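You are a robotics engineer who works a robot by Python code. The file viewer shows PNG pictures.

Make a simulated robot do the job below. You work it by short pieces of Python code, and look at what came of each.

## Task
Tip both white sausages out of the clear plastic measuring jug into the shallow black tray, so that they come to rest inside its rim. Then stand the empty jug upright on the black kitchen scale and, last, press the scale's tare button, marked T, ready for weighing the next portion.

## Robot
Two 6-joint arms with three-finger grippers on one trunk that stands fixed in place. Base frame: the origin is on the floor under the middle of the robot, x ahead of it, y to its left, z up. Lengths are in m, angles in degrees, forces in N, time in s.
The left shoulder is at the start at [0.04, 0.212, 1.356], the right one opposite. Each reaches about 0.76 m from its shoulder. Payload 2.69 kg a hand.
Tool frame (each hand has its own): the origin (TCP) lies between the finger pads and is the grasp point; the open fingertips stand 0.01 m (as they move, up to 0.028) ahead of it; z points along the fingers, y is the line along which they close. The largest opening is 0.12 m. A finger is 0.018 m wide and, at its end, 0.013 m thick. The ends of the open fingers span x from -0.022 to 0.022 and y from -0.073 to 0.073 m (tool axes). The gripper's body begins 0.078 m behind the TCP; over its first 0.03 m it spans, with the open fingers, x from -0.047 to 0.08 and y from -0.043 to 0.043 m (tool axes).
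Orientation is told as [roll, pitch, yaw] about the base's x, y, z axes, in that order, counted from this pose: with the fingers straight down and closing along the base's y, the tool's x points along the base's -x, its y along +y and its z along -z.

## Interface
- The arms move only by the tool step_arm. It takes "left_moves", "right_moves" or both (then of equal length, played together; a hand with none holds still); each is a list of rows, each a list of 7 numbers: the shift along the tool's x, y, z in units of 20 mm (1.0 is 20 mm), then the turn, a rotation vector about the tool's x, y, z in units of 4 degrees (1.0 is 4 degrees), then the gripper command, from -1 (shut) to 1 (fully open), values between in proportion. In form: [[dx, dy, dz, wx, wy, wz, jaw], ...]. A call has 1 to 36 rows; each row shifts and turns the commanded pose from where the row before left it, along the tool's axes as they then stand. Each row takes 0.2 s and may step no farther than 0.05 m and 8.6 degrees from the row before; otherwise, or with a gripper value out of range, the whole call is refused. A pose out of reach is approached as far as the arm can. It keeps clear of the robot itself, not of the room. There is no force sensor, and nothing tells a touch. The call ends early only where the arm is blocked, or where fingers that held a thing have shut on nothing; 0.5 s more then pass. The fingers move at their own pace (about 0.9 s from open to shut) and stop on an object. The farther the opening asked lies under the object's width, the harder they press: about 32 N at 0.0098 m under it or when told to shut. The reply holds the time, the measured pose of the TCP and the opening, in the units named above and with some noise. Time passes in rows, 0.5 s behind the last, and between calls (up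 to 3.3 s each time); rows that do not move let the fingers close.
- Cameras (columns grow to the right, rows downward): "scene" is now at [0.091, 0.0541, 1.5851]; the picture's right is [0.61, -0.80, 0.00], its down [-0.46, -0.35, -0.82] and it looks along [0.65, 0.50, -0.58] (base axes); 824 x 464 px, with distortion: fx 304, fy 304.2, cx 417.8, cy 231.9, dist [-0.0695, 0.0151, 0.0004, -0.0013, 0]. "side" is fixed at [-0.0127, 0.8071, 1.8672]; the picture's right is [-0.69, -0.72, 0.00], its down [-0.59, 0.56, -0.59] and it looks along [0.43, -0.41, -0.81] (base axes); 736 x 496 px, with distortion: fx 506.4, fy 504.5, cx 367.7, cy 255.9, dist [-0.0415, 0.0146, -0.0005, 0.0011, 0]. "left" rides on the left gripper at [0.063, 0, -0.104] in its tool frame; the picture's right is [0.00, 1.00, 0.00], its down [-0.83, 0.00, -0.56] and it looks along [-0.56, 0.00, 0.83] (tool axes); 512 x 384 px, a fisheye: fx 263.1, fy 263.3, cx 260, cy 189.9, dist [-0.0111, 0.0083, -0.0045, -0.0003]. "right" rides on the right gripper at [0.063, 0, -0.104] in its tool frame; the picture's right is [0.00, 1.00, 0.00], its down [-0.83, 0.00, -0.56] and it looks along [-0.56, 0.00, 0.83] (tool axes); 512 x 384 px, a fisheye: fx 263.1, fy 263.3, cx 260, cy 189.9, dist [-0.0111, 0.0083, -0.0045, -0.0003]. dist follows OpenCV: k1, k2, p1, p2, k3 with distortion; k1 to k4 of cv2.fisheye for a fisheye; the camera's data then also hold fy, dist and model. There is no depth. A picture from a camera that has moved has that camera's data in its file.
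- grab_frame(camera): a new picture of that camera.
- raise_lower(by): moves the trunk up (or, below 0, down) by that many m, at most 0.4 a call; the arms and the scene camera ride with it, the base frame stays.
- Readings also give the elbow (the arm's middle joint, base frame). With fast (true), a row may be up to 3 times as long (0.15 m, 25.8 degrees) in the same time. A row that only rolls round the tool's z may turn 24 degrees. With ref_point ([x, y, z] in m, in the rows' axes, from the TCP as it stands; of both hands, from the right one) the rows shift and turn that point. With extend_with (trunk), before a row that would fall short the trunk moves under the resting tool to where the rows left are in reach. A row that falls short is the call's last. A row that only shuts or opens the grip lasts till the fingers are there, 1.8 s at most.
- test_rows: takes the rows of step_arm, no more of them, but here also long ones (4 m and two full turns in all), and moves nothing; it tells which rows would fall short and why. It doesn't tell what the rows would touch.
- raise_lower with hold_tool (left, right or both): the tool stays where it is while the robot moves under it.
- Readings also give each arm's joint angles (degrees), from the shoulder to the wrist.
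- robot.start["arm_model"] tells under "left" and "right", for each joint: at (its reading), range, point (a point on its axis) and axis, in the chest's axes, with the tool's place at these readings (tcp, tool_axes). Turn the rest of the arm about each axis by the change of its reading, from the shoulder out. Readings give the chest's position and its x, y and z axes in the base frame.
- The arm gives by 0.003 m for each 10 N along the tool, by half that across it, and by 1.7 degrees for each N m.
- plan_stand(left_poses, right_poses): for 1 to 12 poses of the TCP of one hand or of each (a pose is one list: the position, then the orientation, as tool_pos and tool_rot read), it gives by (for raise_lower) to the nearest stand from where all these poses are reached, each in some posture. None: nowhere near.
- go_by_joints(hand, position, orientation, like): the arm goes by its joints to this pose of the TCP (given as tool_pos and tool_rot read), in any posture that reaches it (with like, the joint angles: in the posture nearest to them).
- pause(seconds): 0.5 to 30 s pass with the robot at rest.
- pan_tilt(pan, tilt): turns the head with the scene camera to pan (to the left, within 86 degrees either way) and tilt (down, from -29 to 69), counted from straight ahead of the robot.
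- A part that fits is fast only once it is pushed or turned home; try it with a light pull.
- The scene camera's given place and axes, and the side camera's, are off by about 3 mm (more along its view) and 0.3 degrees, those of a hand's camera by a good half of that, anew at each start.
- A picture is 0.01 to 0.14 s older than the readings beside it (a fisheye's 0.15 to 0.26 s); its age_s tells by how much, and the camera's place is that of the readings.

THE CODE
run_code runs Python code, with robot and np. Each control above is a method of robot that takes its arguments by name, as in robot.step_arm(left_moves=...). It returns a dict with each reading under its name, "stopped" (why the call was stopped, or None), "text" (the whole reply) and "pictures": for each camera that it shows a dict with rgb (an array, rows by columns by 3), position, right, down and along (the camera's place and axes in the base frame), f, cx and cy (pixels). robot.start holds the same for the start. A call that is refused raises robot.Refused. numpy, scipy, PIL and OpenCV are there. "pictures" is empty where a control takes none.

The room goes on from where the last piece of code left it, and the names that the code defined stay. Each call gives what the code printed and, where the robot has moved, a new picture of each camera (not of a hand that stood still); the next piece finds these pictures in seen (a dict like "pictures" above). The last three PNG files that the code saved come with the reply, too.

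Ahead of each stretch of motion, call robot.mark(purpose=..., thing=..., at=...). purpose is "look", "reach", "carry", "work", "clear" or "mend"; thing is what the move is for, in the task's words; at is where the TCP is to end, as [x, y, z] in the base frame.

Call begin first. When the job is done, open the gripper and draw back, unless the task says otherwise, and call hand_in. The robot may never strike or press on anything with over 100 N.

Request:
begin()

```text
The code runs in /workdir/runs/start0.
clock: 0.0
left_tool_pos: [0.2743, 0.3368, 1.2199]
left_tool_rot: [0.0, 0.0, 0.0]
left_grip_width: 0.1199
left_joint angles: [-3.4, 128.3, 0.0, 130.4, 118.9, -63.5, 34.7]
left_elbow: [0.078, 0.4414, 1.5357]
right_tool_pos: [0.5524, -0.2122, 1.1359]
right_tool_rot: [0.0, 0.2, 0.0]
right_grip_width: 0.12
right_joint angles: [69.7, 0.0, 0.0, 45.4, 0.0, -115.2, 0.0]
right_elbow: [0.3248, -0.2146, 1.2838]
trunk travel left (down, up): [-0.483, 0.014]
chest position: [-0.0001, 0.0008, 1.3563]
chest axes: [[1.0, 0.0, -0.0002], [0.0, 1.0, -0.0001], [0.0002, 0.0001, 1.0]]
head pan, tilt: [37.3, 35.1]
at 0 s; pictures: scene, right, left, side
```

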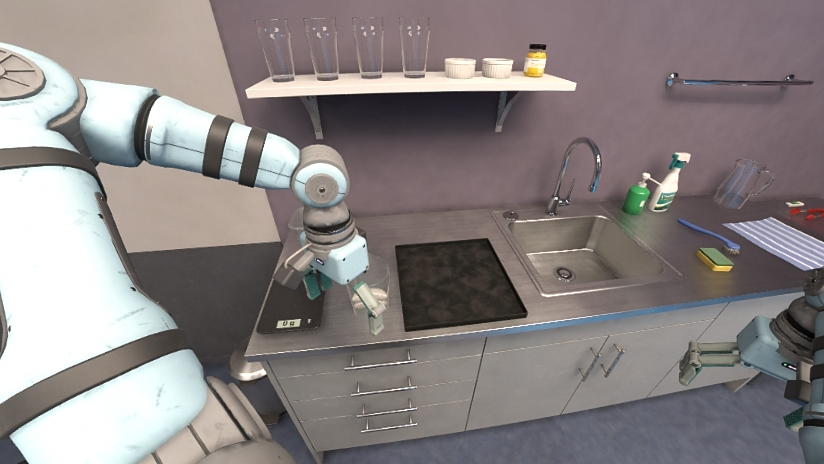

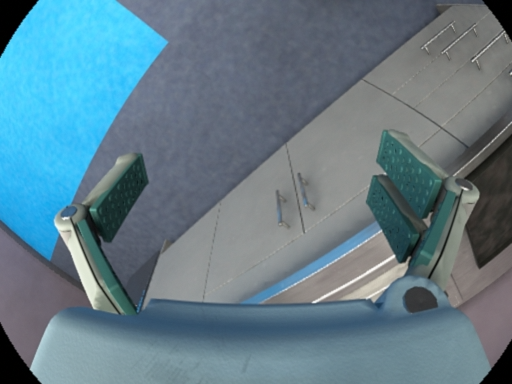

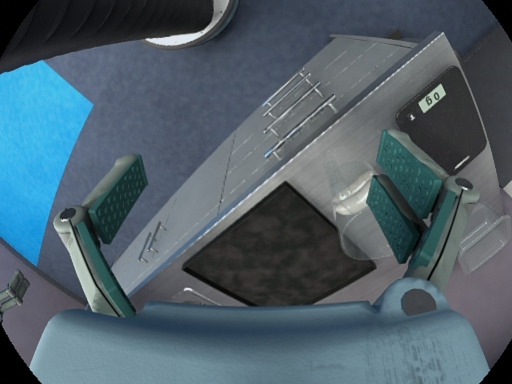

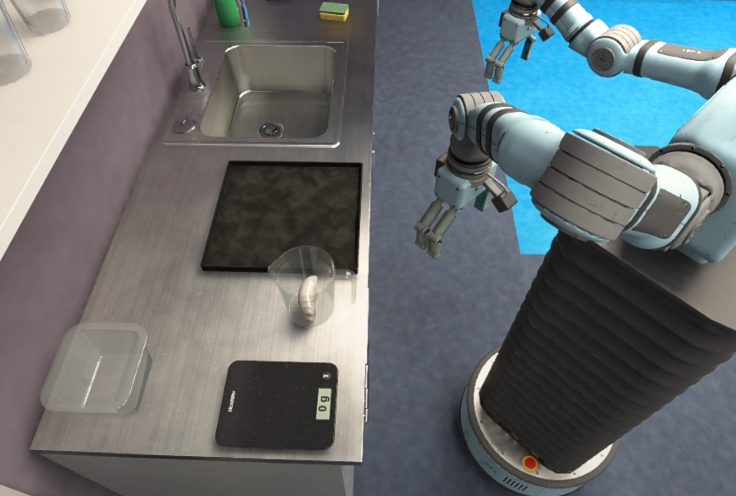

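```python
import cv2, json
from PIL import Image
S=robot.start
print(S.keys())
for k,v in S.items():
    if k!='pictures': print(k,v)
for c,p in S['pictures'].items():
    print(c,{k:v for k,v in p.items() if k!='rgb'})
def crop(p,box,s,name):
    im=p['rgb'] if isinstance(p,dict) else p
    x0,y0,x1,y1=box
    o=cv2.resize(np.asarray(im)[y0:y1,x0:x1],None,fx=s,fy=s,interpolation=cv2.INTER_CUBIC)
    Image.fromarray(o).save(name)
P=S['pictures']
crop(P['side'],(250,220,390,350),7,'a.png')
crop(P['scene'],(320,230,420,350),8,'b.png')
crop(P['left'],(310,130,430,280),6,'c.png')
```

```text
dict_keys(['stopped', 'text', 'clock', 'left_tool_pos', 'left_tool_rot', 'left_grip_width', 'left_joint angles', 'left_elbow', 'right_tool_pos', 'right_tool_rot', 'right_grip_width', 'right_joint angles', 'right_elbow', 'trunk travel left (down, up)', 'chest position', 'chest axes', 'head pan, tilt', 'pictures', 'arm_model'])
stopped None
text clock: 0.0
left_tool_pos: [0.2743, 0.3368, 1.2199]
left_tool_rot: [0.0, 0.0, 0.0]
left_grip_width: 0.1199
left_joint angles: [-3.4, 128.3, 0.0, 130.4, 118.9, -63.5, 34.7]
left_elbow: [0.078, 0.4414, 1.5357]
right_tool_pos: [0.5524, -0.2122, 1.1359]
right_tool_rot: [0.0, 0.2, 0.0]
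right_grip_width: 0.12
right_joint angles: [69.7, 0.0, 0.0, 45.4, 0.0, -115.2, 0.0]
right_elbow: [0.3248, -0.2146, 1.2838]
trunk travel left (down, up): [-0.483, 0.014]
chest position: [-0.0001, 0.0008, 1.3563]
chest axes: [[1.0, 0.0, -0.0002], [0.0, 1.0, -0.0001], [0.0002, 0.0001, 1.0]]
head pan, tilt: [37.3, 35.1]
clock 0.0
left_tool_pos [0.2743, 0.3368, 1.2199]
left_tool_rot [0.0, 0.0, 0.0]
left_grip_width 0.1199
left_joint angles [-3.4, 128.3, 0.0, 130.4, 118.9, -63.5, 34.7]
left_elbow [0.078, 0.4414, 1.5357]
right_tool_pos [0.5524, -0.2122, 1.1359]
right_tool_rot [0.0, 0.2, 0.0]
right_grip_width 0.12
right_joint angles [69.7, 0.0, 0.0, 45.4, 0.0, -115.2, 0.0]
right_elbow [0.3248, -0.2146, 1.2838]
trunk travel left (down, up) [-0.483, 0.014]
chest position [-0.0001, 0.0008, 1.3563]
chest axes [[1.0, 0.0, -0.0002], [0.0, 1.0, -0.0001], [0.0002, 0.0001, 1.0]]
head pan, tilt [37.3, 35.1]
arm_model {'left': {'at': [-3.41, 128.31, 0.0, 130.43, 118.89, -63.46, 34.69], 'range': [[-66.0, 170.0], [-23.0, 147.0], [0.0, 0.0], [2.0, 144.0], [-164.0, 164.0], [-115.0, 115.0], [-172.0, 172.0]], 'point': [[0.0398, 0.1472, 0.0001], [0.0398, 0.2119, 0.0001], [0.043, 0.2809, 0.0546], [0.0782, 0.4419, 0.1799], [0.1532, 0.4195, 0.1578], [0.2727, 0.3369, 0.0852], [0.2728, 0.3369, 0.0302]], 'axis': [[0.0, -1.0, -0.0001], [0.9982, 0.0, -0.0593], [0.0, 0.0, 0.0], [-0.0465, 0.62, -0.7832], [-0.736, 0.5088, 0.4466], [-0.5688, -0.8225, -0.0004], [-0.0005, -0.0001, 1.0]], 'slides': [False, False, False, False, False, False, False], 'tcp': [0.2728, 0.3369, -0.1352], 'tool_axes': [[-1.0, -0.0003, -0.0005], [-0.0003, 1.0, 0.0001], [0.0005, 0.0001, -1.0]]}, 'right': {'at': [69.69, 0.01, 0.0, 45.43, 0.03, -115.17, 0.05], 'range': [[-66.0, 170.0], [-23.0, 147.0], [0.0, 0.0], [2.0, 144.0], [-164.0, 164.0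], [-115.0, 115.0], [-172.0, 172.0]], 'point': [[0.0398, -0.1476, 0.0001], [0.0398, -0.2122, 0.0001], [0.1222, -0.2123, -0.0304], [0.3243, -0.2123, -0.0756], [0.4053, -0.2123, -0.0682], [0.5523, -0.2123, 0.0008], [0.5523, -0.2123, -0.0542]], 'axis': [[0.0, -1.0, -0.0001], [-0.3469, 0.0001, -0.9379], [0.0, 0.0, 0.0], [-0.0001, -1.0, -0.0001], [0.9053, -0.0002, 0.4247], [0.0001, -1.0, -0.0005], [-0.0006, 0.0005, -1.0]], 'slides': [False, False, False, False, False, False, False], 'tcp': [0.5522, -0.2122, -0.2196], 'tool_axes': [[-1.0, 0.0008, 0.0006], [0.0008, 1.0, 0.0005], [-0.0006, 0.0005, -1.0]]}}
scene {'position': array([0.091 , 0.0541, 1.5851]), 'right': array([ 0.6055, -0.7959,  0.    ]), 'down': array([-0.458 , -0.3484, -0.8178]), 'along': array([ 0.6509,  0.4952, -0.5754]), 'f': 304.0, 'cx': 417.8, 'cy': 231.9, 'fy': 304.2, 'dist': array([-0.0695,  0.0151,  0.0004, -0.0013,  0.    ]), 'model': 'radial', 'age_s': 0.022}
right {'position': array([ 0.4891, -0.2125,  1.24  ]), 'right': array([-2.8e-03,  1.0e+00,  1.0e-04]), 'down': array([0.8324, 0.0022, 0.5541]), 'along': array([ 0.5542,  0.0016, -0.8324]), 'f': 263.1, 'cx': 260.0, 'cy': 189.9, 'fy': 263.3, 'dist': array([-0.0111,  0.0083, -0.0045, -0.0003]), 'model': 'fisheye', 'age_s': 0.235}
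left {'position': array([0.2109, 0.3374, 1.3247]), 'right': array([ 4.1e-03,  1.0e+00, -3.0e-04]), 'down': array([ 0.8316, -0.0032,  0.5554]), 'along': array([ 0.5554, -0.0025, -0.8316]), 'f': 263.1, 'cx': 260.0, 'cy': 189.9, 'fy': 263.3, 'dist': array([-0.0111,  0.0083, -0.0045, -0.0003]), 'model': 'fisheye', 'age_s': 0.213}
side {'position': array([-0.0127,  0.8071,  1.8672]), 'right': array([-0.6891, -0.7246,  0.    ]), 'down': array([-0.5858,  0.5571, -0.5886]), 'along': array([ 0.4265, -0.4056, -0.8084]), 'f': 506.4, 'cx': 367.7, 'cy': 255.9, 'fy': 504.5, 'dist': array([-0.0415,  0.0146, -0.0005,  0.0011,  0.    ]), 'model': 'radial', 'age_s': 0.018}
at 0 s; pictures: a.png, b.png, c.png
```

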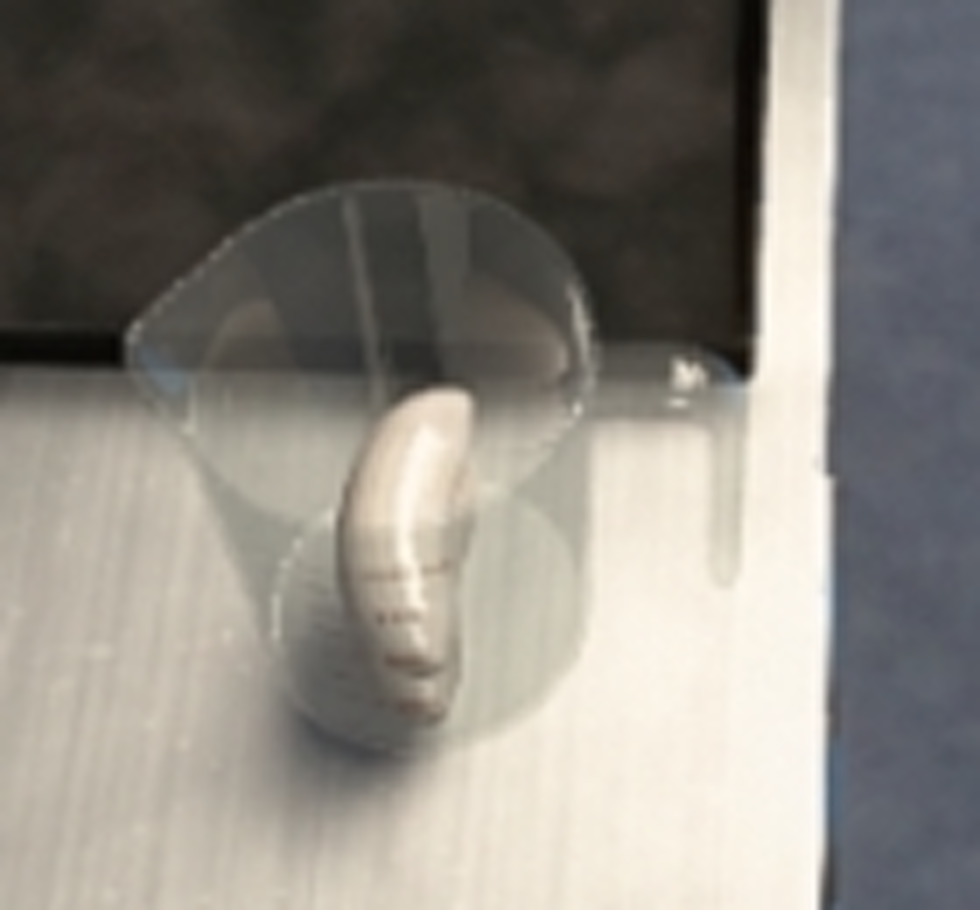

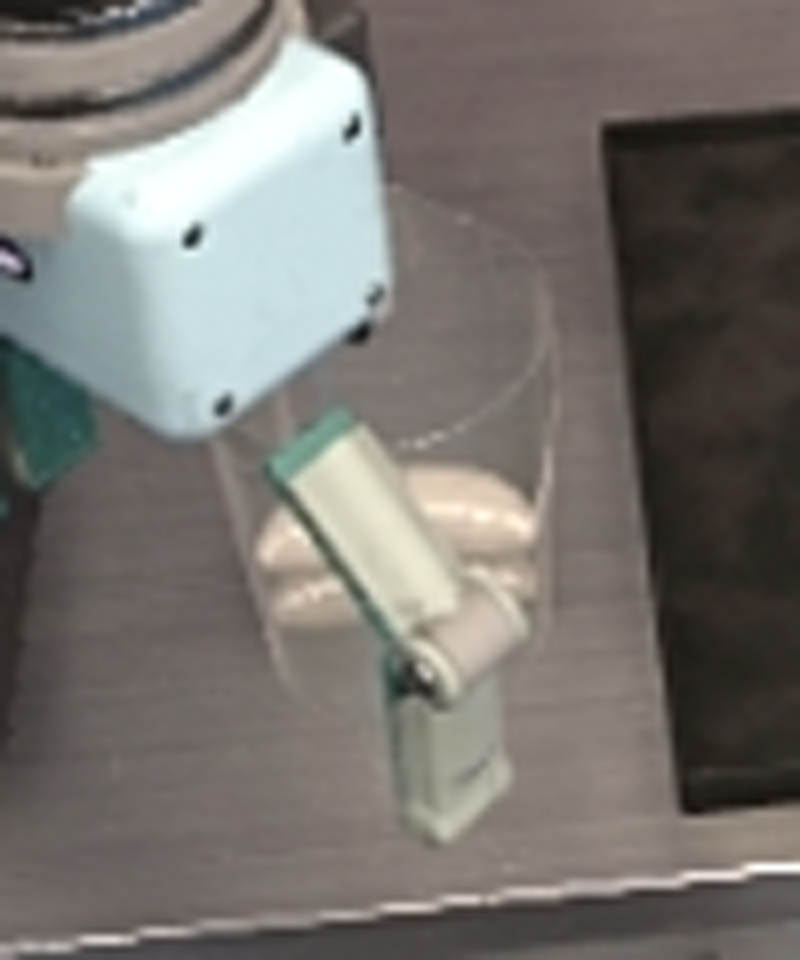

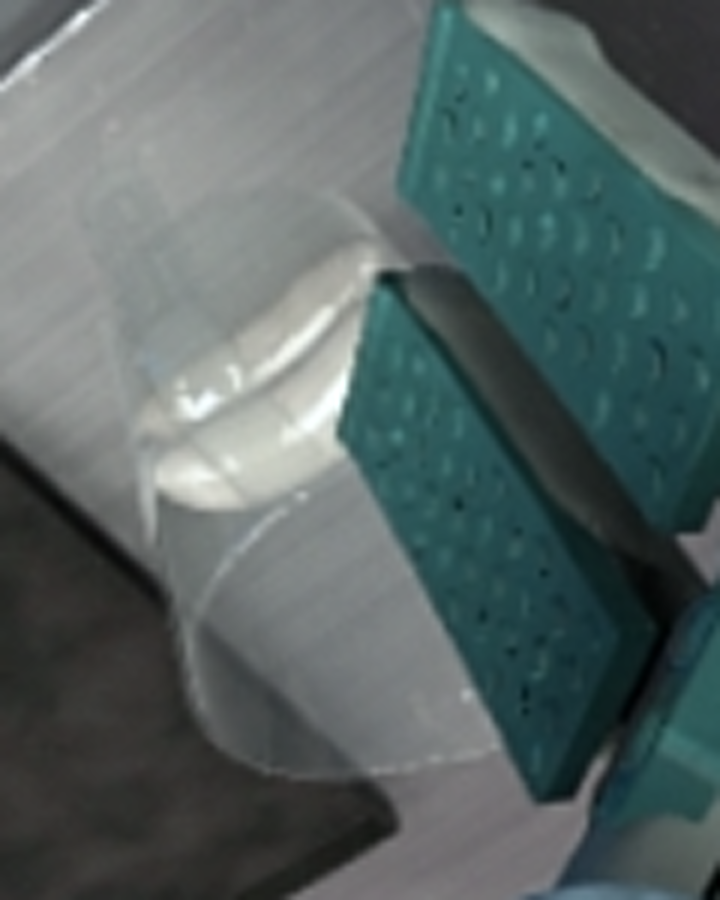

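```python
def Kof(p): return np.array([[p['f'],0,p['cx']],[0,p['fy'],p['cy']],[0,0,1.]])
def Rof(p): return np.stack([p['right'],p['down'],p['along']],1)
def ray(p,uv):
    pts=np.array(uv,float).reshape(1,1,2)
    if p['model']=='fisheye': n=cv2.fisheye.undistortPoints(pts,Kof(p),np.array(p['dist'],float).reshape(4,1))
    else: n=cv2.undistortPointsIter(pts,Kof(p),np.array(p['dist'],float),None,None,(3,100,1e-9))
    d=Rof(p)@np.array([*n.ravel(),1.]); return np.array(p['position'],float),d/np.linalg.norm(d)
def proj(p,X):
    X=np.atleast_2d(np.array(X,float)); c=(X-p['position'])@Rof(p)
    if p['model']=='fisheye':
        r=np.hypot(c[:,0],c[:,1]); th=np.arctan2(r,c[:,2]); k=p['dist']
        td=th*(1+k[0]*th**2+k[1]*th**4+k[2]*th**6+k[3]*th**8)
        return np.stack([p['cx']+p['f']*td*c[:,0]/r,p['cy']+p['fy']*td*c[:,1]/r],1)
    u,_=cv2.projectPoints(c.reshape(-1,1,3),np.zeros(3),np.zeros(3),Kof(p),np.array(p['dist'],float)); return u.reshape(-1,2)
def onz(p,uv,z):
    o,d=ray(p,uv); return o+d*(z-o[2])/d[2]
def tri(*obs):
    A=np.zeros((3,3));b=np.zeros(3);rs=[ray(p,uv) for p,uv in obs]
    for o,d in rs:
        M=np.eye(3)-np.outer(d,d);A+=M;b+=M@o
    X=np.linalg.solve(A,b); return X,[np.linalg.norm(np.cross(X-o,d)) for o,d in rs]
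np.set_printoptions(precision=4,suppress=True,linewidth=160)
def crop(p,box,s,name,pts=None,grid=True,curves=None,gain=None):
    im=p['rgb'] if isinstance(p,dict) else p
    x0,y0,x1,y1=box
    im=np.asarray(im)[y0:y1,x0:x1]
    if gain: im=np.clip((im.astype(float)-gain[0])*gain[1],0,255).astype(np.uint8)
    o=cv2.resize(im,None,fx=s,fy=s,interpolation=cv2.INTER_CUBIC).copy()
    T=lambda u,v:(int(round((u-x0+.5)*s-.5)),int(round((v-y0+.5)*s-.5)))
    if grid:
        st=10 if s>=5 else 20 if s>2.5 else 50
        for u in range((x0//st+1)*st,x1,st):
            q=T(u,y0);cv2.line(o,(q[0],0),(q[0],8),(255,255,0),1);cv2.putText(o,str(u),(q[0]-12,20),0,.38,(255,255,0),1)
        for v in range((y0//st+1)*st,y1,st):
            q=T(x0,v);cv2.line(o,(0,q[1]),(8,q[1]),(255,255,0),1);cv2.putText(o,str(v),(10,q[1]+4),0,.38,(255,255,0),1)
    if pts is not None:
        for u,v in pts: cv2.circle(o,T(u,v),2,(255,0,0),-1)
    if curves is not None:
        for c in curves:
            q=np.array([T(u,v) for u,v in proj(p,c)],np.int32);cv2.polylines(o,[q],False,(255,0,0),1,cv2.LINE_AA)
    Image.fromarray(o).save(name)
crop(P['side'],(180,140,400,480),3,'a.png')
crop(P['scene'],(230,200,560,380),4,'b.png')
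crop(P['left'],(170,20,500,320),3,'c.png')
```

```text
at 0 s; pictures: a.png, b.png, c.png
```

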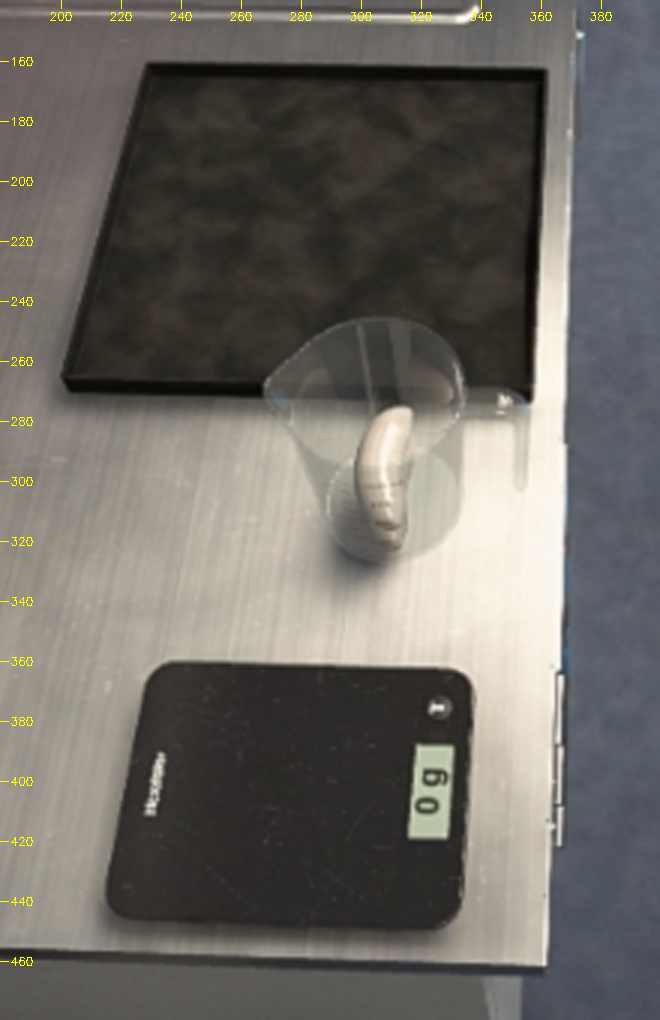

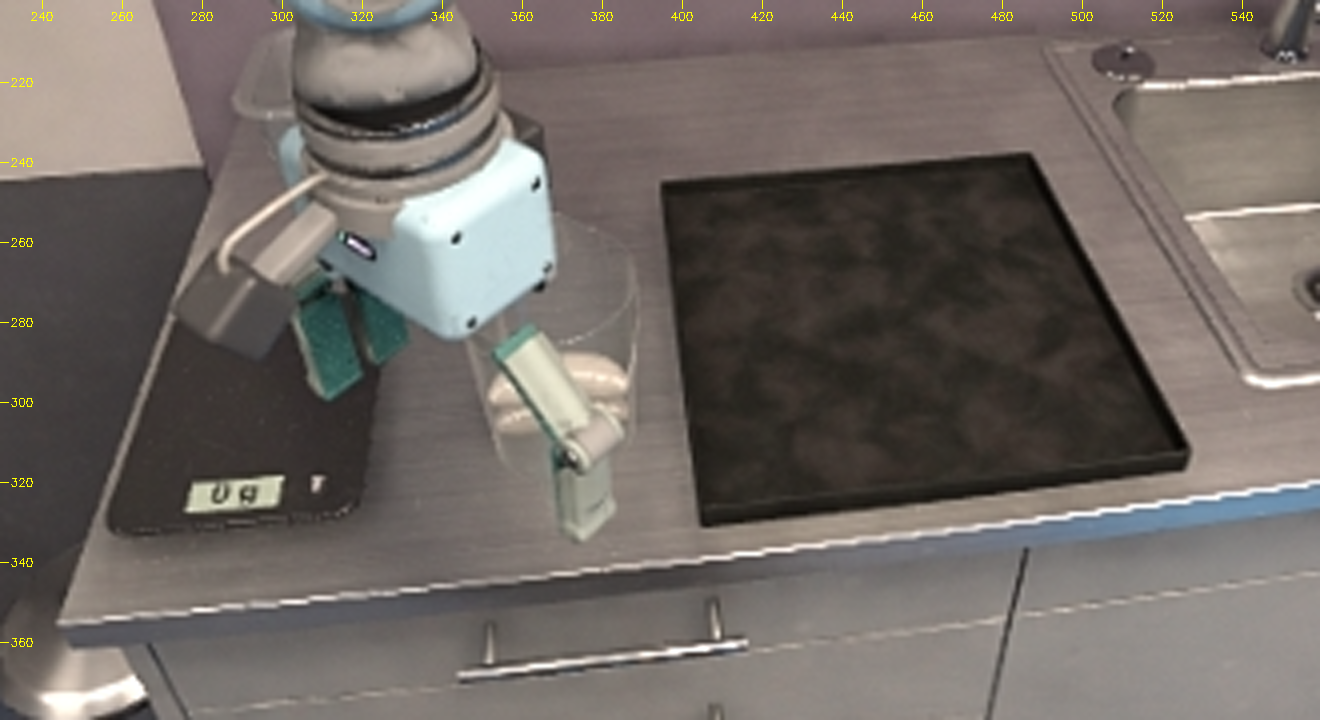

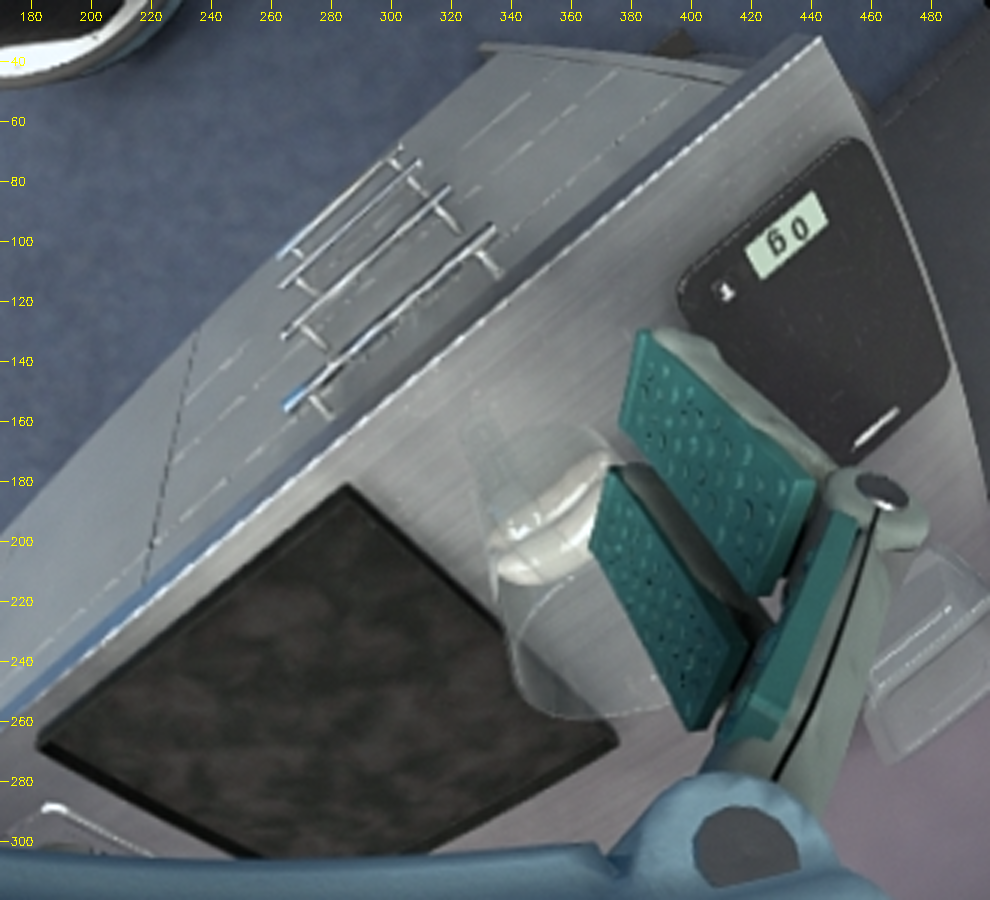

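```python
sd,sc,lf=P['side'],P['scene'],P['left']
def f(n,*o):
    X,e=tri(*o);print(n,X,np.round(e,4));return X
cc=f('counter corner',(sd,(361.7,461.7)),(sc,(244,355.3)),(lf,(443,32)))
T=f('T',(sd,(326,375.5)),(sc,(309,320.4)),(lf,(411.7,116.8)))
f('T2',(sd,(326,375.5)),(sc,(309,320.4)))
f('T3',(sd,(326,375.5)),(lf,(411.7,116.8)))
t1=f('tray front-left',(sd,(357.3,268.7)),(sc,(404.3,326)),(lf,(285,182)))
t2=f('tray front-right',(sd,(362,162.7)),(sc,(527,312)),(lf,(181.5,268)))
t3=f('tray back-right',(sd,(228.3,160.5)),(sc,(487.3,237.7)))
t4=f('tray back-left',(sd,(200,265)),(sc,(394.7,245.2)),(lf,(376,267)))
f('disp a',(sd,(331,387.7)),(sc,(299.5,325.8)),(lf,(417.8,102.7)))
f('disp b',(sd,(328.8,419.5)),(sc,(275.8,327.5)),(lf,(440.8,83.3)))
f('spout',(sd,(267.6,268.8)),(lf,(395,255)))
```

```text
counter corner [0.1636 0.6537 0.9125] [0.0008 0.0028 0.0031]
T [0.3252 0.5972 0.934 ] [0.0007 0.0022 0.0029]
T2 [0.3268 0.5972 0.9337] [0.0007 0.0007]
T3 [0.324  0.5973 0.9343] [0.0018 0.0018]
tray front-left [0.4638 0.382  0.9356] [0.0047 0.0037 0.0082]
tray front-right [0.705  0.1441 0.9344] [0.0051 0.0017 0.005 ]
tray back-right [0.9589 0.3921 0.9331] [0.0038 0.0038]
tray back-left [0.7191 0.6329 0.93  ] [0.0054 0.0012 0.0044]
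disp a [0.2999 0.6058 0.9309] [0.0016 0.0023 0.0036]
disp b [0.257  0.6495 0.9311] [0.0007 0.0025 0.003 ]
spout [0.5241 0.5644 1.0581] [0.0015 0.0015]
at 0 s; pictures: none, as the robot has not moved
```

```python
def avg(cam,n=8):
    fr=[robot.grab_frame(camera=cam)['pictures'][cam] for i in range(n)]
    p=dict(fr[-1]);p['rgb']=np.mean([np.asarray(q['rgb'],float) for q in fr],0).round().astype(np.uint8)
    for k in ('position','right','down','along'): p[k]=np.mean([q[k] for q in fr],0)
    return p
sd,sc,lf=avg('side'),avg('scene'),avg('left')
crop(sd,(255,235,375,340),9,'a.png')
crop(sc,(330,240,410,345),10,'b.png',gain=(70,2.2))
crop(lf,(315,140,415,270),8,'c.png',gain=(80,2.5))
```

```text
at 0 s; pictures: a.png, b.png, c.png
```

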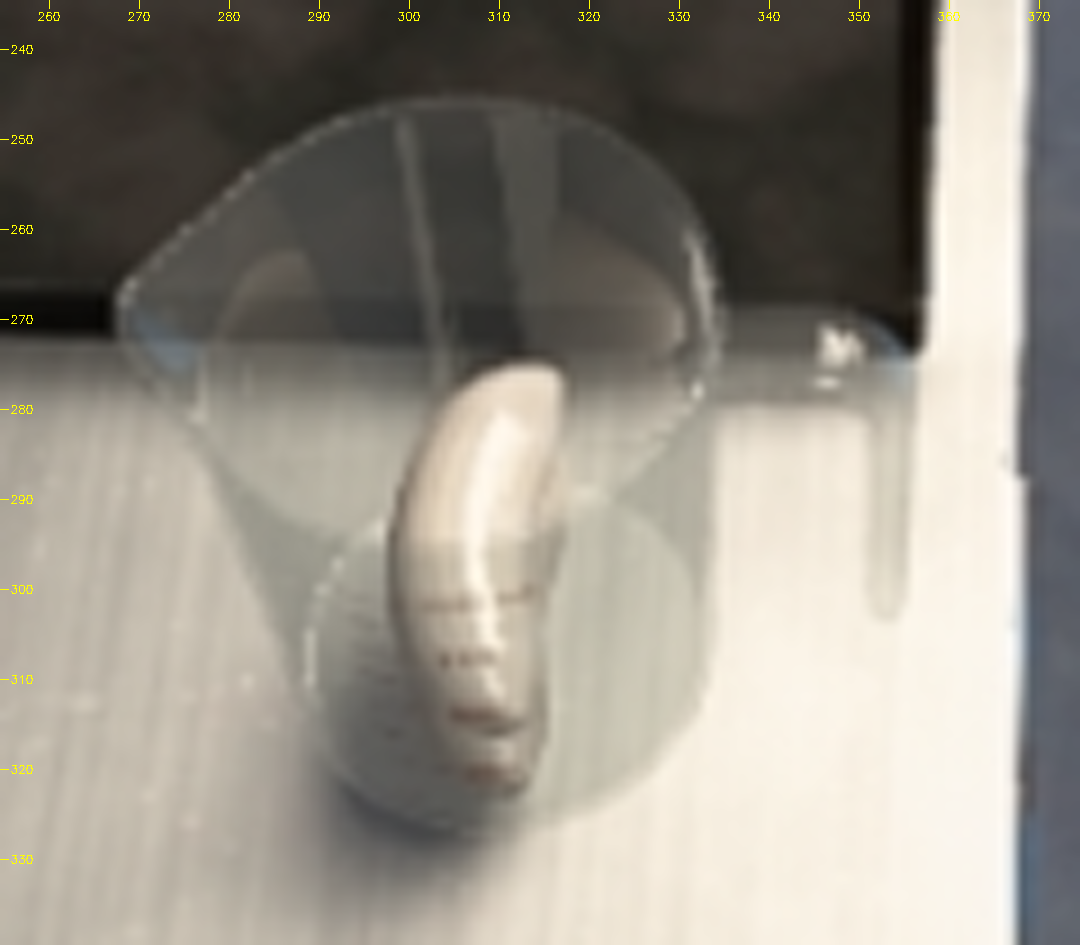

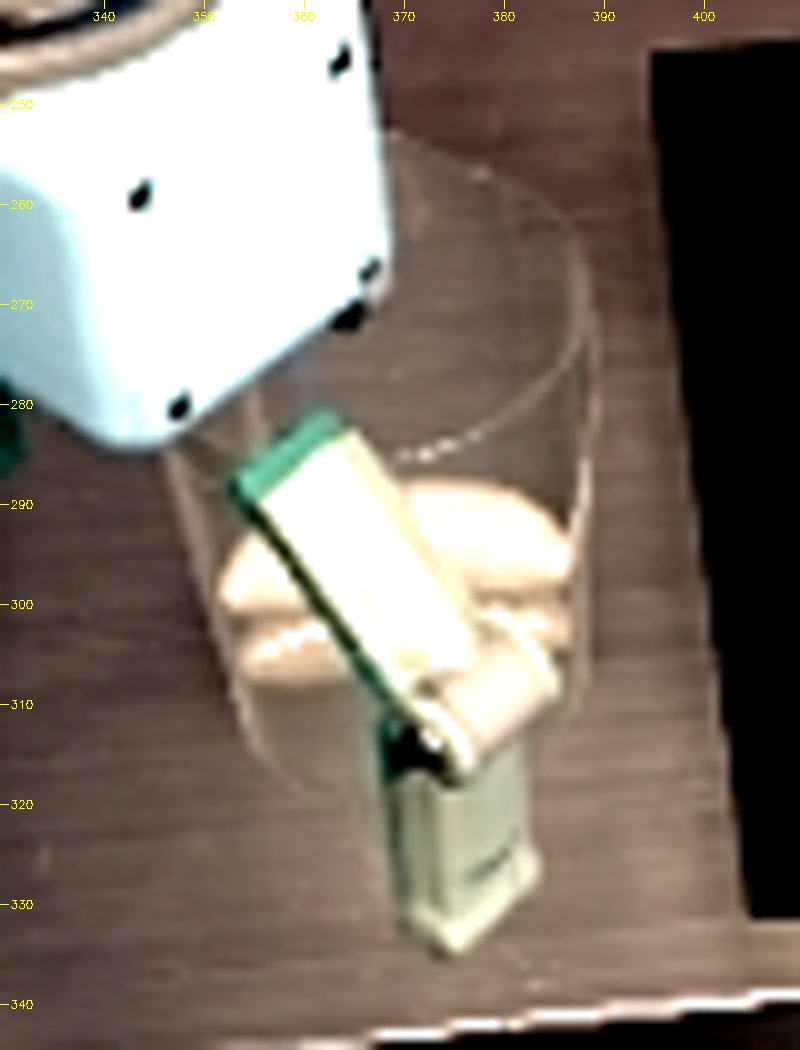

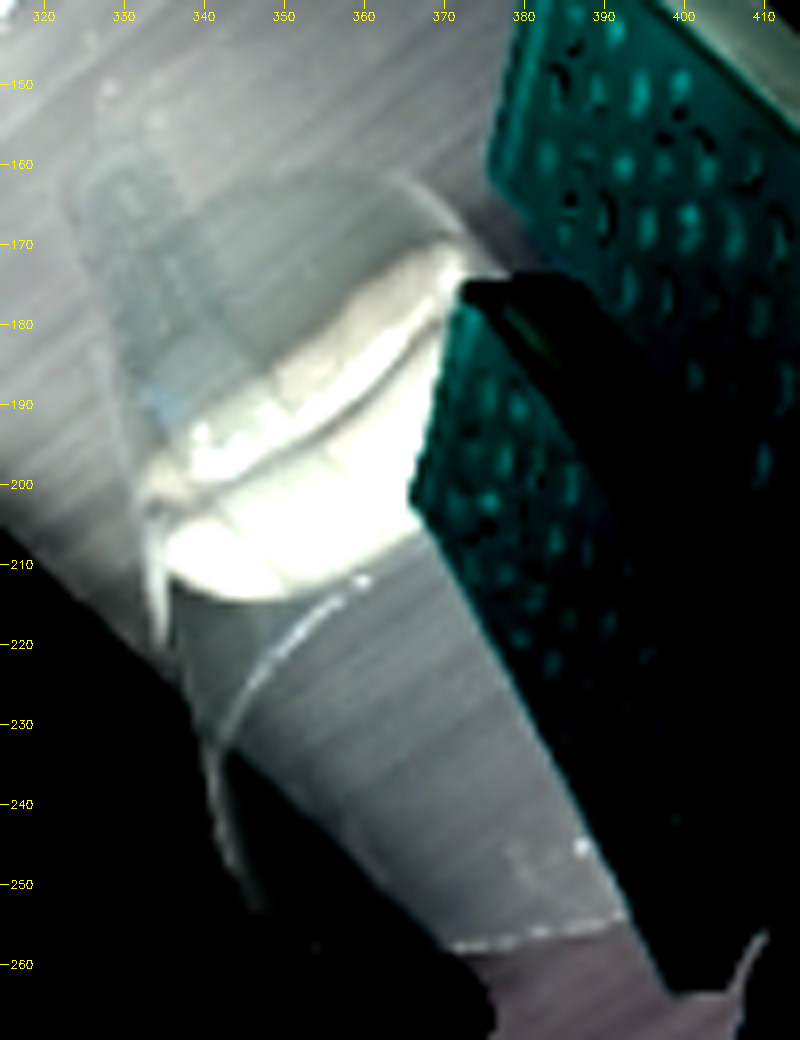

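```python
from scipy.optimize import least_squares
rim=[(sd,[(306,245.2),(320,247.8),(330,255.7),(334.7,270),(331,281),(322,290),(305,294.5),(295,293.7),(296,246.7)]),
     (sc,[(386,263.5),(388.3,270),(383,279),(371,285),(348,283)]),(lf,[(360,212),(350,220),(341.5,234),(343,247),(353,258)])]
base=[(sd,[(288.5,305),(293,319),(308,327.5),(325,322),(333,310),(320,290),(298,292)]),(sc,[(354,312),(360,318.5),(387,309)]),(lf,[(355,160.7),(342,164),(368,164)])]
def fitc(obs,x0):
    def r(x): return [np.linalg.norm(onz(p,uv,x[2])[:2]-x[:2])-x[3] for p,us in obs for uv in us]
    s=least_squares(r,x0);print(s.x,np.round(s.fun*1000,1));return s.x
cr=fitc(rim,[.46,.5,1.05,.06]); cb=fitc(base,[.46,.5,.92,.05])
def circ(c,r,n=60): 
    a=np.linspace(0,2*np.pi,n);return np.stack([c[0]+r*np.cos(a),c[1]+r*np.sin(a),np.full(n,c[2])],1)
cv=[circ(cr,cr[3]),circ(cb,cb[3])]
print('spout',onz(sd,(267.6,268.8),cr[2]))
f('handle end',(sd,(353,303)),(lf,(331,152)))
f('handle end',(sd,(353,303)),(lf,(329,158)))
f('handle corner',(sd,(353,274)),(lf,(337,191)))
crop(sd,(255,235,375,340),9,'a.png',curves=cv)
crop(sc,(330,240,410,345),10,'b.png',gain=(70,2.2),curves=cv)
crop(lf,(315,140,415,270),8,'c.png',gain=(110,3.5),curves=cv)
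```

```text
[0.472  0.5109 1.0581 0.0575] [ 3.1  1.4 -1.1 -2.  -1.7 -0.6 -1.3 -0.4  4.1 -2.2 -0.1 -0.1 -0.   3.   2.3  1.9  0.  -4.  -2.4]
[0.4731 0.5137 0.9146 0.0493] [ 1.3 -2.5 -0.6 -2.2 -1.8 -1.2  2.  -0.9 -1.  -1.3  2.6  3.1  2.4]
spout [0.5257 0.5637 1.0581]
handle end [0.3984 0.4531 0.9448] [0.0069 0.0069]
handle end [0.4051 0.4513 0.9422] [0.0018 0.0018]
handle corner [0.411  0.4422 1.0341] [0.0032 0.0032]
at 0 s; pictures: a.png, b.png, c.png
```

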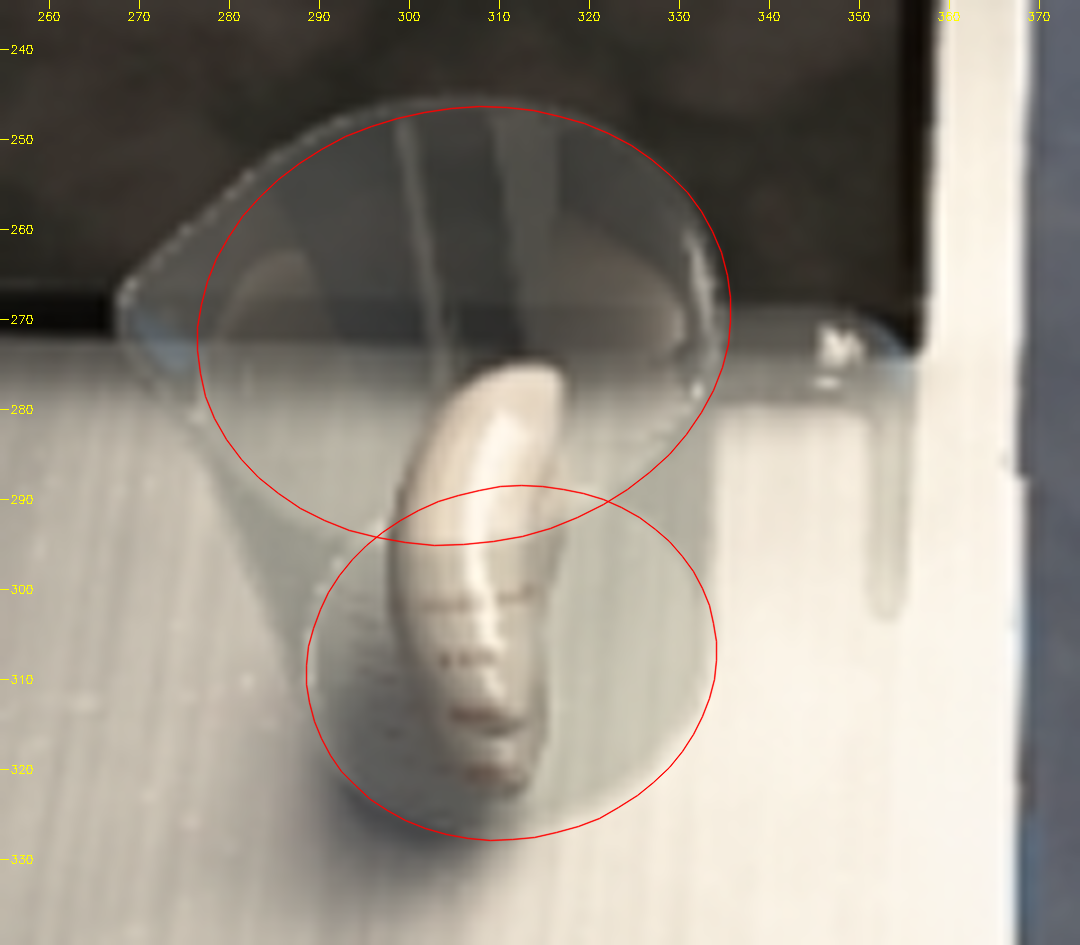

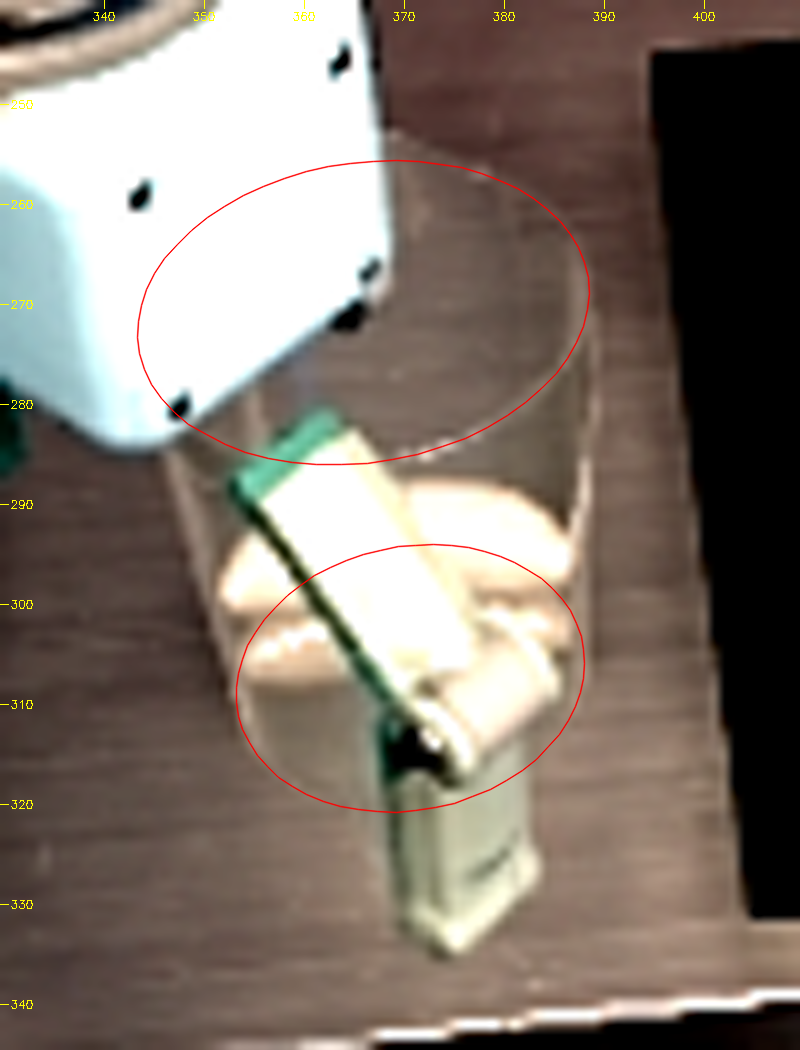

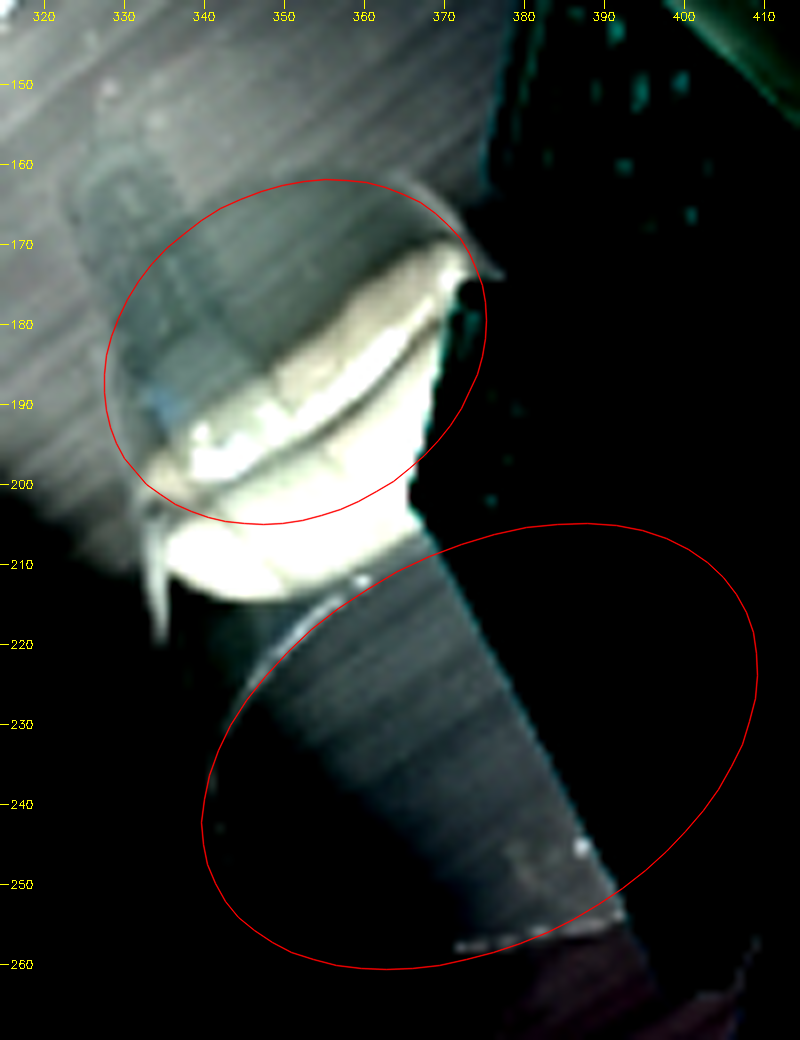

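```python
from scipy.spatial.transform import Rotation as Ro, Slerp
AM=S['arm_model']['left']
def fk(q,chest=np.array([0,0.0008,1.3563]),full=False):
    R=np.eye(3);t=np.zeros(3);pts=[]
    for i in range(7):
        a=np.array(AM['axis'][i]);p=np.array(AM['point'][i]);pts.append(R@p+t+chest)
        if np.linalg.norm(a)<.5: continue
        Ri=Ro.from_rotvec(a/np.linalg.norm(a)*np.radians(q[i]-AM['at'][i])).as_matrix()
        t=R@(p-Ri@p)+t;R=R@Ri
    out=(R@np.array(AM['tcp'])+t+chest,R@np.array(AM['tool_axes']).T)
    return out+(pts,) if full else out
idx=[0,1,3,4,5,6];rng=np.array(AM['range'])
def ik(p,R,q0,chest=np.array([0,0.0008,1.3563]),bounded=True):
    def r(x):
        q=np.zeros(7);q[idx]=x;pp,RR=fk(q,chest)
        return np.r_[pp-p,.2*Ro.from_matrix(RR@R.T).as_rotvec()]
    x0=np.array(q0,float)[idx]
    s=least_squares(r,np.clip(x0,rng[idx,0]+.01,rng[idx,1]-.01),bounds=(rng[idx,0],rng[idx,1])) if bounded else least_squares(r,x0)
    q=np.zeros(7);q[idx]=s.x;return q,np.linalg.norm(s.fun)
R0=np.diag([-1.,1,-1])
def Rrpy(rpy): return Ro.from_euler('xyz',rpy,degrees=True).as_matrix()@R0
def rpyR(R): return Ro.from_matrix(R@R0.T).as_euler('xyz',degrees=True)
def Rdir(yaw,down,roll=0):
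    # fingers toward yaw, pitched down; roll 0 = camera on top
    y,d=np.radians([yaw,down]);z=np.array([np.cos(y)*np.cos(d),np.sin(y)*np.cos(d),-np.sin(d)])
    x=np.array([np.cos(y)*np.sin(d),np.sin(y)*np.sin(d),np.cos(d)])
    return np.stack([x,np.cross(z,x),z],1)@Ro.from_euler('z',roll,degrees=True).as_matrix()
def allik(p,R,n=25,chest=np.array([0,0.0008,1.3563])):
    rs=np.random.default_rng(0);out=[]
    for i in range(n):
        q,e=ik(np.array(p),R,rs.uniform(rng[:,0],rng[:,1]),chest)
        if e<1e-3 and not any(np.abs(q-o).max()<2 for o in out): out.append(q)
    return out
for nm,p,R in [('grasp up',[.405,.445,1.005],Rdir(45,0)),('grasp up15',[.405,.445,1.005],Rdir(45,15)),('grasp camdown',[.405,.445,1.005],Rdir(45,0,180)),('grasp camdown15',[.405,.445,1.005],Rdir(45,15,180)),
   ('pour up',[.59,.38,1.05],Rdir(35,0,130)),('pour camdown',[.59,.38,1.05],Rdir(35,0,310)),('scale',[.28,.63,1.025],Rdir(50,0)),('scale cd',[.28,.63,1.025],Rdir(50,0,180)),
   ('press',[.32,.59,.96],Rdir(70,60)),('press cd',[.32,.59,.96],Rdir(70,60,180))]:
    print(nm)
    for q in allik(p,R): print('   ',np.round(q),'elbow',fk(q,full=True)[2][3])
for uv in [(229,359.5),(338,363),(333.5,447),(214,443.5)]: print(onz(sd,uv,0.931))
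```

```text
grasp up
    [-10.  14.   0.  90. -86. -46. -77.] elbow [0.0181 0.2828 1.0712]
    [-10.  14.   0.  90.  94.  46. 103.] elbow [0.0182 0.2828 1.0712]
grasp up15
    [ -11.   18.    0.  104.  -51.  -52. -106.] elbow [0.0146 0.304  1.0776]
    [-11.  18.   0. 104. 129.  52.  74.] elbow [0.0147 0.3041 1.0776]
grasp camdown
    [-10.  14.   0.  90. -86. -46. 103.] elbow [0.018  0.2828 1.0712]
    [-10.  14.   0.  90.  94.  46. -77.] elbow [0.0181 0.2829 1.0713]
grasp camdown15
    [-11.  18.   0. 104. -51. -52.  74.] elbow [0.0146 0.3042 1.0776]
    [ -11.   18.    0.  104.  129.   52. -106.] elbow [0.0147 0.3043 1.0777]
pour up
    [ 22.   6.   0.  64. -92. -33. 148.] elbow [0.1736 0.241  1.0956]
    [ 22.   6.   0.  64.  88.  33. -32.] elbow [0.1737 0.241  1.0957]
pour camdown
    [ 22.   6.   0.  64.  88.  33. 148.] elbow [0.1738 0.2409 1.0957]
    [ 22.   6.   0.  64. -92. -33. -32.] elbow [0.1737 0.2409 1.0957]
scale
    [-33.  48.   0.  87. 112.  56. 134.] elbow [-0.0447  0.431   1.1778]
    [-33.  48.   0.  87. -68. -56. -46.] elbow [-0.0448  0.431   1.1779]
scale cd
    [-33.  48.   0.  87. -68. -56. 134.] elbow [-0.0449  0.4312  1.178 ]
    [-33.  48.   0.  87. 112.  56. -46.] elbow [-0.0448  0.4312  1.178 ]
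press
    [  -7.   58.    0.   89. -152.   73.   76.] elbow [0.0478 0.46   1.1968]
    [  -7.   58.    0.   89.   28.  -73. -104.] elbow [0.0477 0.4601 1.197 ]
press cd
    [  -7.   58.    0.   89. -152.   73. -104.] elbow [0.0478 0.4601 1.1969]
    [ -7.  58.   0.  89.  28. -73.  76.] elbow [0.0477 0.4602 1.1971]
[0.486  0.7156 0.931 ]
[0.3306 0.562  0.931 ]
[0.214  0.6768 0.931 ]
[0.3673 0.8308 0.931 ]
at 0 s; pictures: none, as the robot has not moved
```

```python
f('up left',(sd,(310,314)),(sc,(352,299)));f('up right',(sd,(314,278)),(sc,(386.5,296)),(lf,(336,207)))
f('low left',(sd,(310,320.5)),(sc,(353.5,305.5)),(lf,(372,172)));f('low right',(sc,(386.5,302.5)),(lf,(333,200)))
q0=np.array(S['left_joint angles'])
v=np.array([np.cos(np.radians(45)),np.sin(np.radians(45)),0]);u=np.array([v[1],-v[0],0])
H=np.array([.407,.447,1.005])
for back,dz,dn in [(.09,0,0),(.09,.02,10)]:
  pre=H-v*back+[0,0,dz]
  q1,e=ik(pre,Rdir(45,dn),[-10,14,0,90,94,46,103]);print(q1,e,rpyR(Rdir(45,dn)))
  for s in np.linspace(0,1,11):
    p,R,pts=fk(q0+(q1-q0)*s,full=True);print(round(s,1),p,'v',round((p-H)@v,3),'u',round((p-H)@u,3),R[:,2],pts[3])
```

```text
up left [0.4365 0.5406 0.963 ] [0.002 0.002]
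up right [0.5018 0.4759 0.9558] [0.003  0.0024 0.0052]
low left [0.4377 0.542  0.9328] [0.0038 0.0009 0.0031]
low right [0.4985 0.475  0.9332] [0.0022 0.0022]
solution.py:74: UserWarning: Gimbal lock detected. Setting third angle to zero since it is not possible to uniquely determine all angles.
[-21.7062   3.1006   0.     101.587   83.1757  46.4964 104.0303] 2.260955280033445e-13 [135.  90.   0.]
0.0 [0.2728 0.3378 1.2212] v -0.172 u -0.018 [ 0.0003  0.0002 -1.    ] [0.0782 0.4427 1.5362]
0.1 [0.3216 0.3072 1.2002] v -0.159 u 0.038 [ 0.1909 -0.2643 -0.9454] [0.079  0.4767 1.4809]
0.2 [0.3671 0.2845 1.1926] v -0.143 u 0.087 [ 0.3818 -0.4698 -0.7959] [0.0755 0.498  1.4198]
0.3 [0.4073 0.2754 1.1922] v -0.121 u 0.122 [ 0.5659 -0.5818 -0.5842] [0.0677 0.5058 1.3559]
0.4 [0.4394 0.2818 1.1922] v -0.094 u 0.14 [ 0.7324 -0.5837 -0.3505] [0.0559 0.4997 1.2925]
0.5 [0.4605 0.3018 1.1857] v -0.065 u 0.14 [ 0.8679 -0.478  -0.1351] [0.0406 0.4799 1.2327]
0.6 [0.4677 0.3302 1.1683] v -0.04 u 0.126 [ 0.9584 -0.2839  0.0295] [0.023  0.4474 1.1794]
0.7 [0.4593 0.3597 1.1385] v -0.025 u 0.099 [ 0.9918 -0.0328  0.1237] [0.0043 0.4037 1.1352]
0.8 [0.4346 0.3825 1.0979] v -0.026 u 0.065 [0.9606 0.2387 0.1425] [-0.0139  0.351   1.1021]
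0.9 [0.395  0.392  1.0513] v -0.047 u 0.03 [0.8637 0.495  0.0949] [-0.0301  0.2917  1.0815]
1.0 [0.3434 0.3834 1.005 ] v -0.09 u 0.0 [ 0.7071  0.7071 -0.    ] [-0.0427  0.2286  1.0742]
[-23.247    4.6555   0.     116.627  110.6752  48.7476  76.5531] 2.5060035540100565e-13 [  -0.   80. -135.]
0.0 [0.2728 0.3378 1.2212] v -0.172 u -0.018 [ 0.0003  0.0002 -1.    ] [0.0782 0.4427 1.5362]
0.1 [0.31   0.294  1.1989] v -0.177 u 0.04 [ 0.1535 -0.3013 -0.9411] [0.0794 0.4763 1.4815]
0.2 [0.3464 0.2576 1.1943] v -0.177 u 0.091 [ 0.3163 -0.5422 -0.7784] [0.0761 0.4977 1.4211]
0.3 [0.3811 0.2365 1.2013] v -0.167 u 0.131 [ 0.4863 -0.6821 -0.5461] [0.0681 0.5058 1.358 ]
0.4 [0.412  0.2346 1.2116] v -0.147 u 0.154 [ 0.6544 -0.6985 -0.2897] [0.0558 0.5003 1.2954]
0.5 [0.436  0.2518 1.2164] v -0.118 u 0.159 [ 0.8056 -0.5897 -0.0575] [0.0398 0.4815 1.2362]
0.6 [0.4494 0.2836 1.2086] v -0.086 u 0.146 [ 0.9206 -0.3753  0.1082] [0.0212 0.4502 1.1834]
0.7 [0.4484 0.3222 1.1838] v -0.059 u 0.118 [ 0.9795 -0.0919  0.1792] [0.0012 0.4079 1.1394]
0.8 [0.4306 0.3579 1.1418] v -0.046 u 0.08 [0.966  0.2132 0.146 ] [-0.0184  0.3566  1.1062]
0.9 [0.395  0.381  1.0864] v -0.055 u 0.038 [0.8712 0.4906 0.0191] [-0.036   0.2985  1.0851]
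1.0 [0.3434 0.3834 1.025 ] v -0.09 u 0.0 [ 0.6964  0.6964 -0.1736] [-0.0501  0.2365  1.077 ]
at 0 s; pictures: none, as the robot has not moved
```

```python
Rg=Rdir(45,10)
pre=np.array([.407,.447,1.012])-.10*Rg[:,2]
q1,e=ik(pre,Rg,[-10,14,0,90,94,46,103]);print(pre,q1,e,rpyR(Rg))
robot.mark(purpose='reach',thing='clear plastic measuring jug',at=[.405,.445,1.008])
r=robot.go_by_joints(hand='left',position=pre.tolist(),orientation=rpyR(Rg).tolist(),like=q1.tolist())
print(r['text'])
```

```text
[0.3374 0.3774 1.0294] [-24.4752   3.1322   0.     118.5067 110.0214  48.3836  75.4422] 1.4014242025959267e-11 [  -0.   80. -135.]
clock: 3.3
left_tool_pos: [0.338, 0.3774, 1.0291]
left_tool_rot: [0.6, 80.3, -134.5]
left_grip_width: 0.1199
left_joint angles: [-24.7, 3.5, 0.0, 118.4, 109.7, 48.2, 76.2]
left_elbow: [-0.0556, 0.2299, 1.082]
right_tool_pos: [0.5526, -0.2123, 1.1357]
right_tool_rot: [0.0, 0.2, 0.0]
right_grip_width: 0.12
right_joint angles: [69.8, 0.0, 0.0, 45.2, 0.0, -115.1, 0.1]
right_elbow: [0.3248, -0.2146, 1.2838]
trunk travel left (down, up): [-0.483, 0.014]
chest position: [-0.0001, 0.0004, 1.3563]
chest axes: [[1.0, 0.0, -0.0002], [0.0, 1.0, 0.0001], [0.0002, -0.0001, 1.0]]
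head pan, tilt: [37.3, 35.1]
at 3 s; pictures: scene, left, side
```

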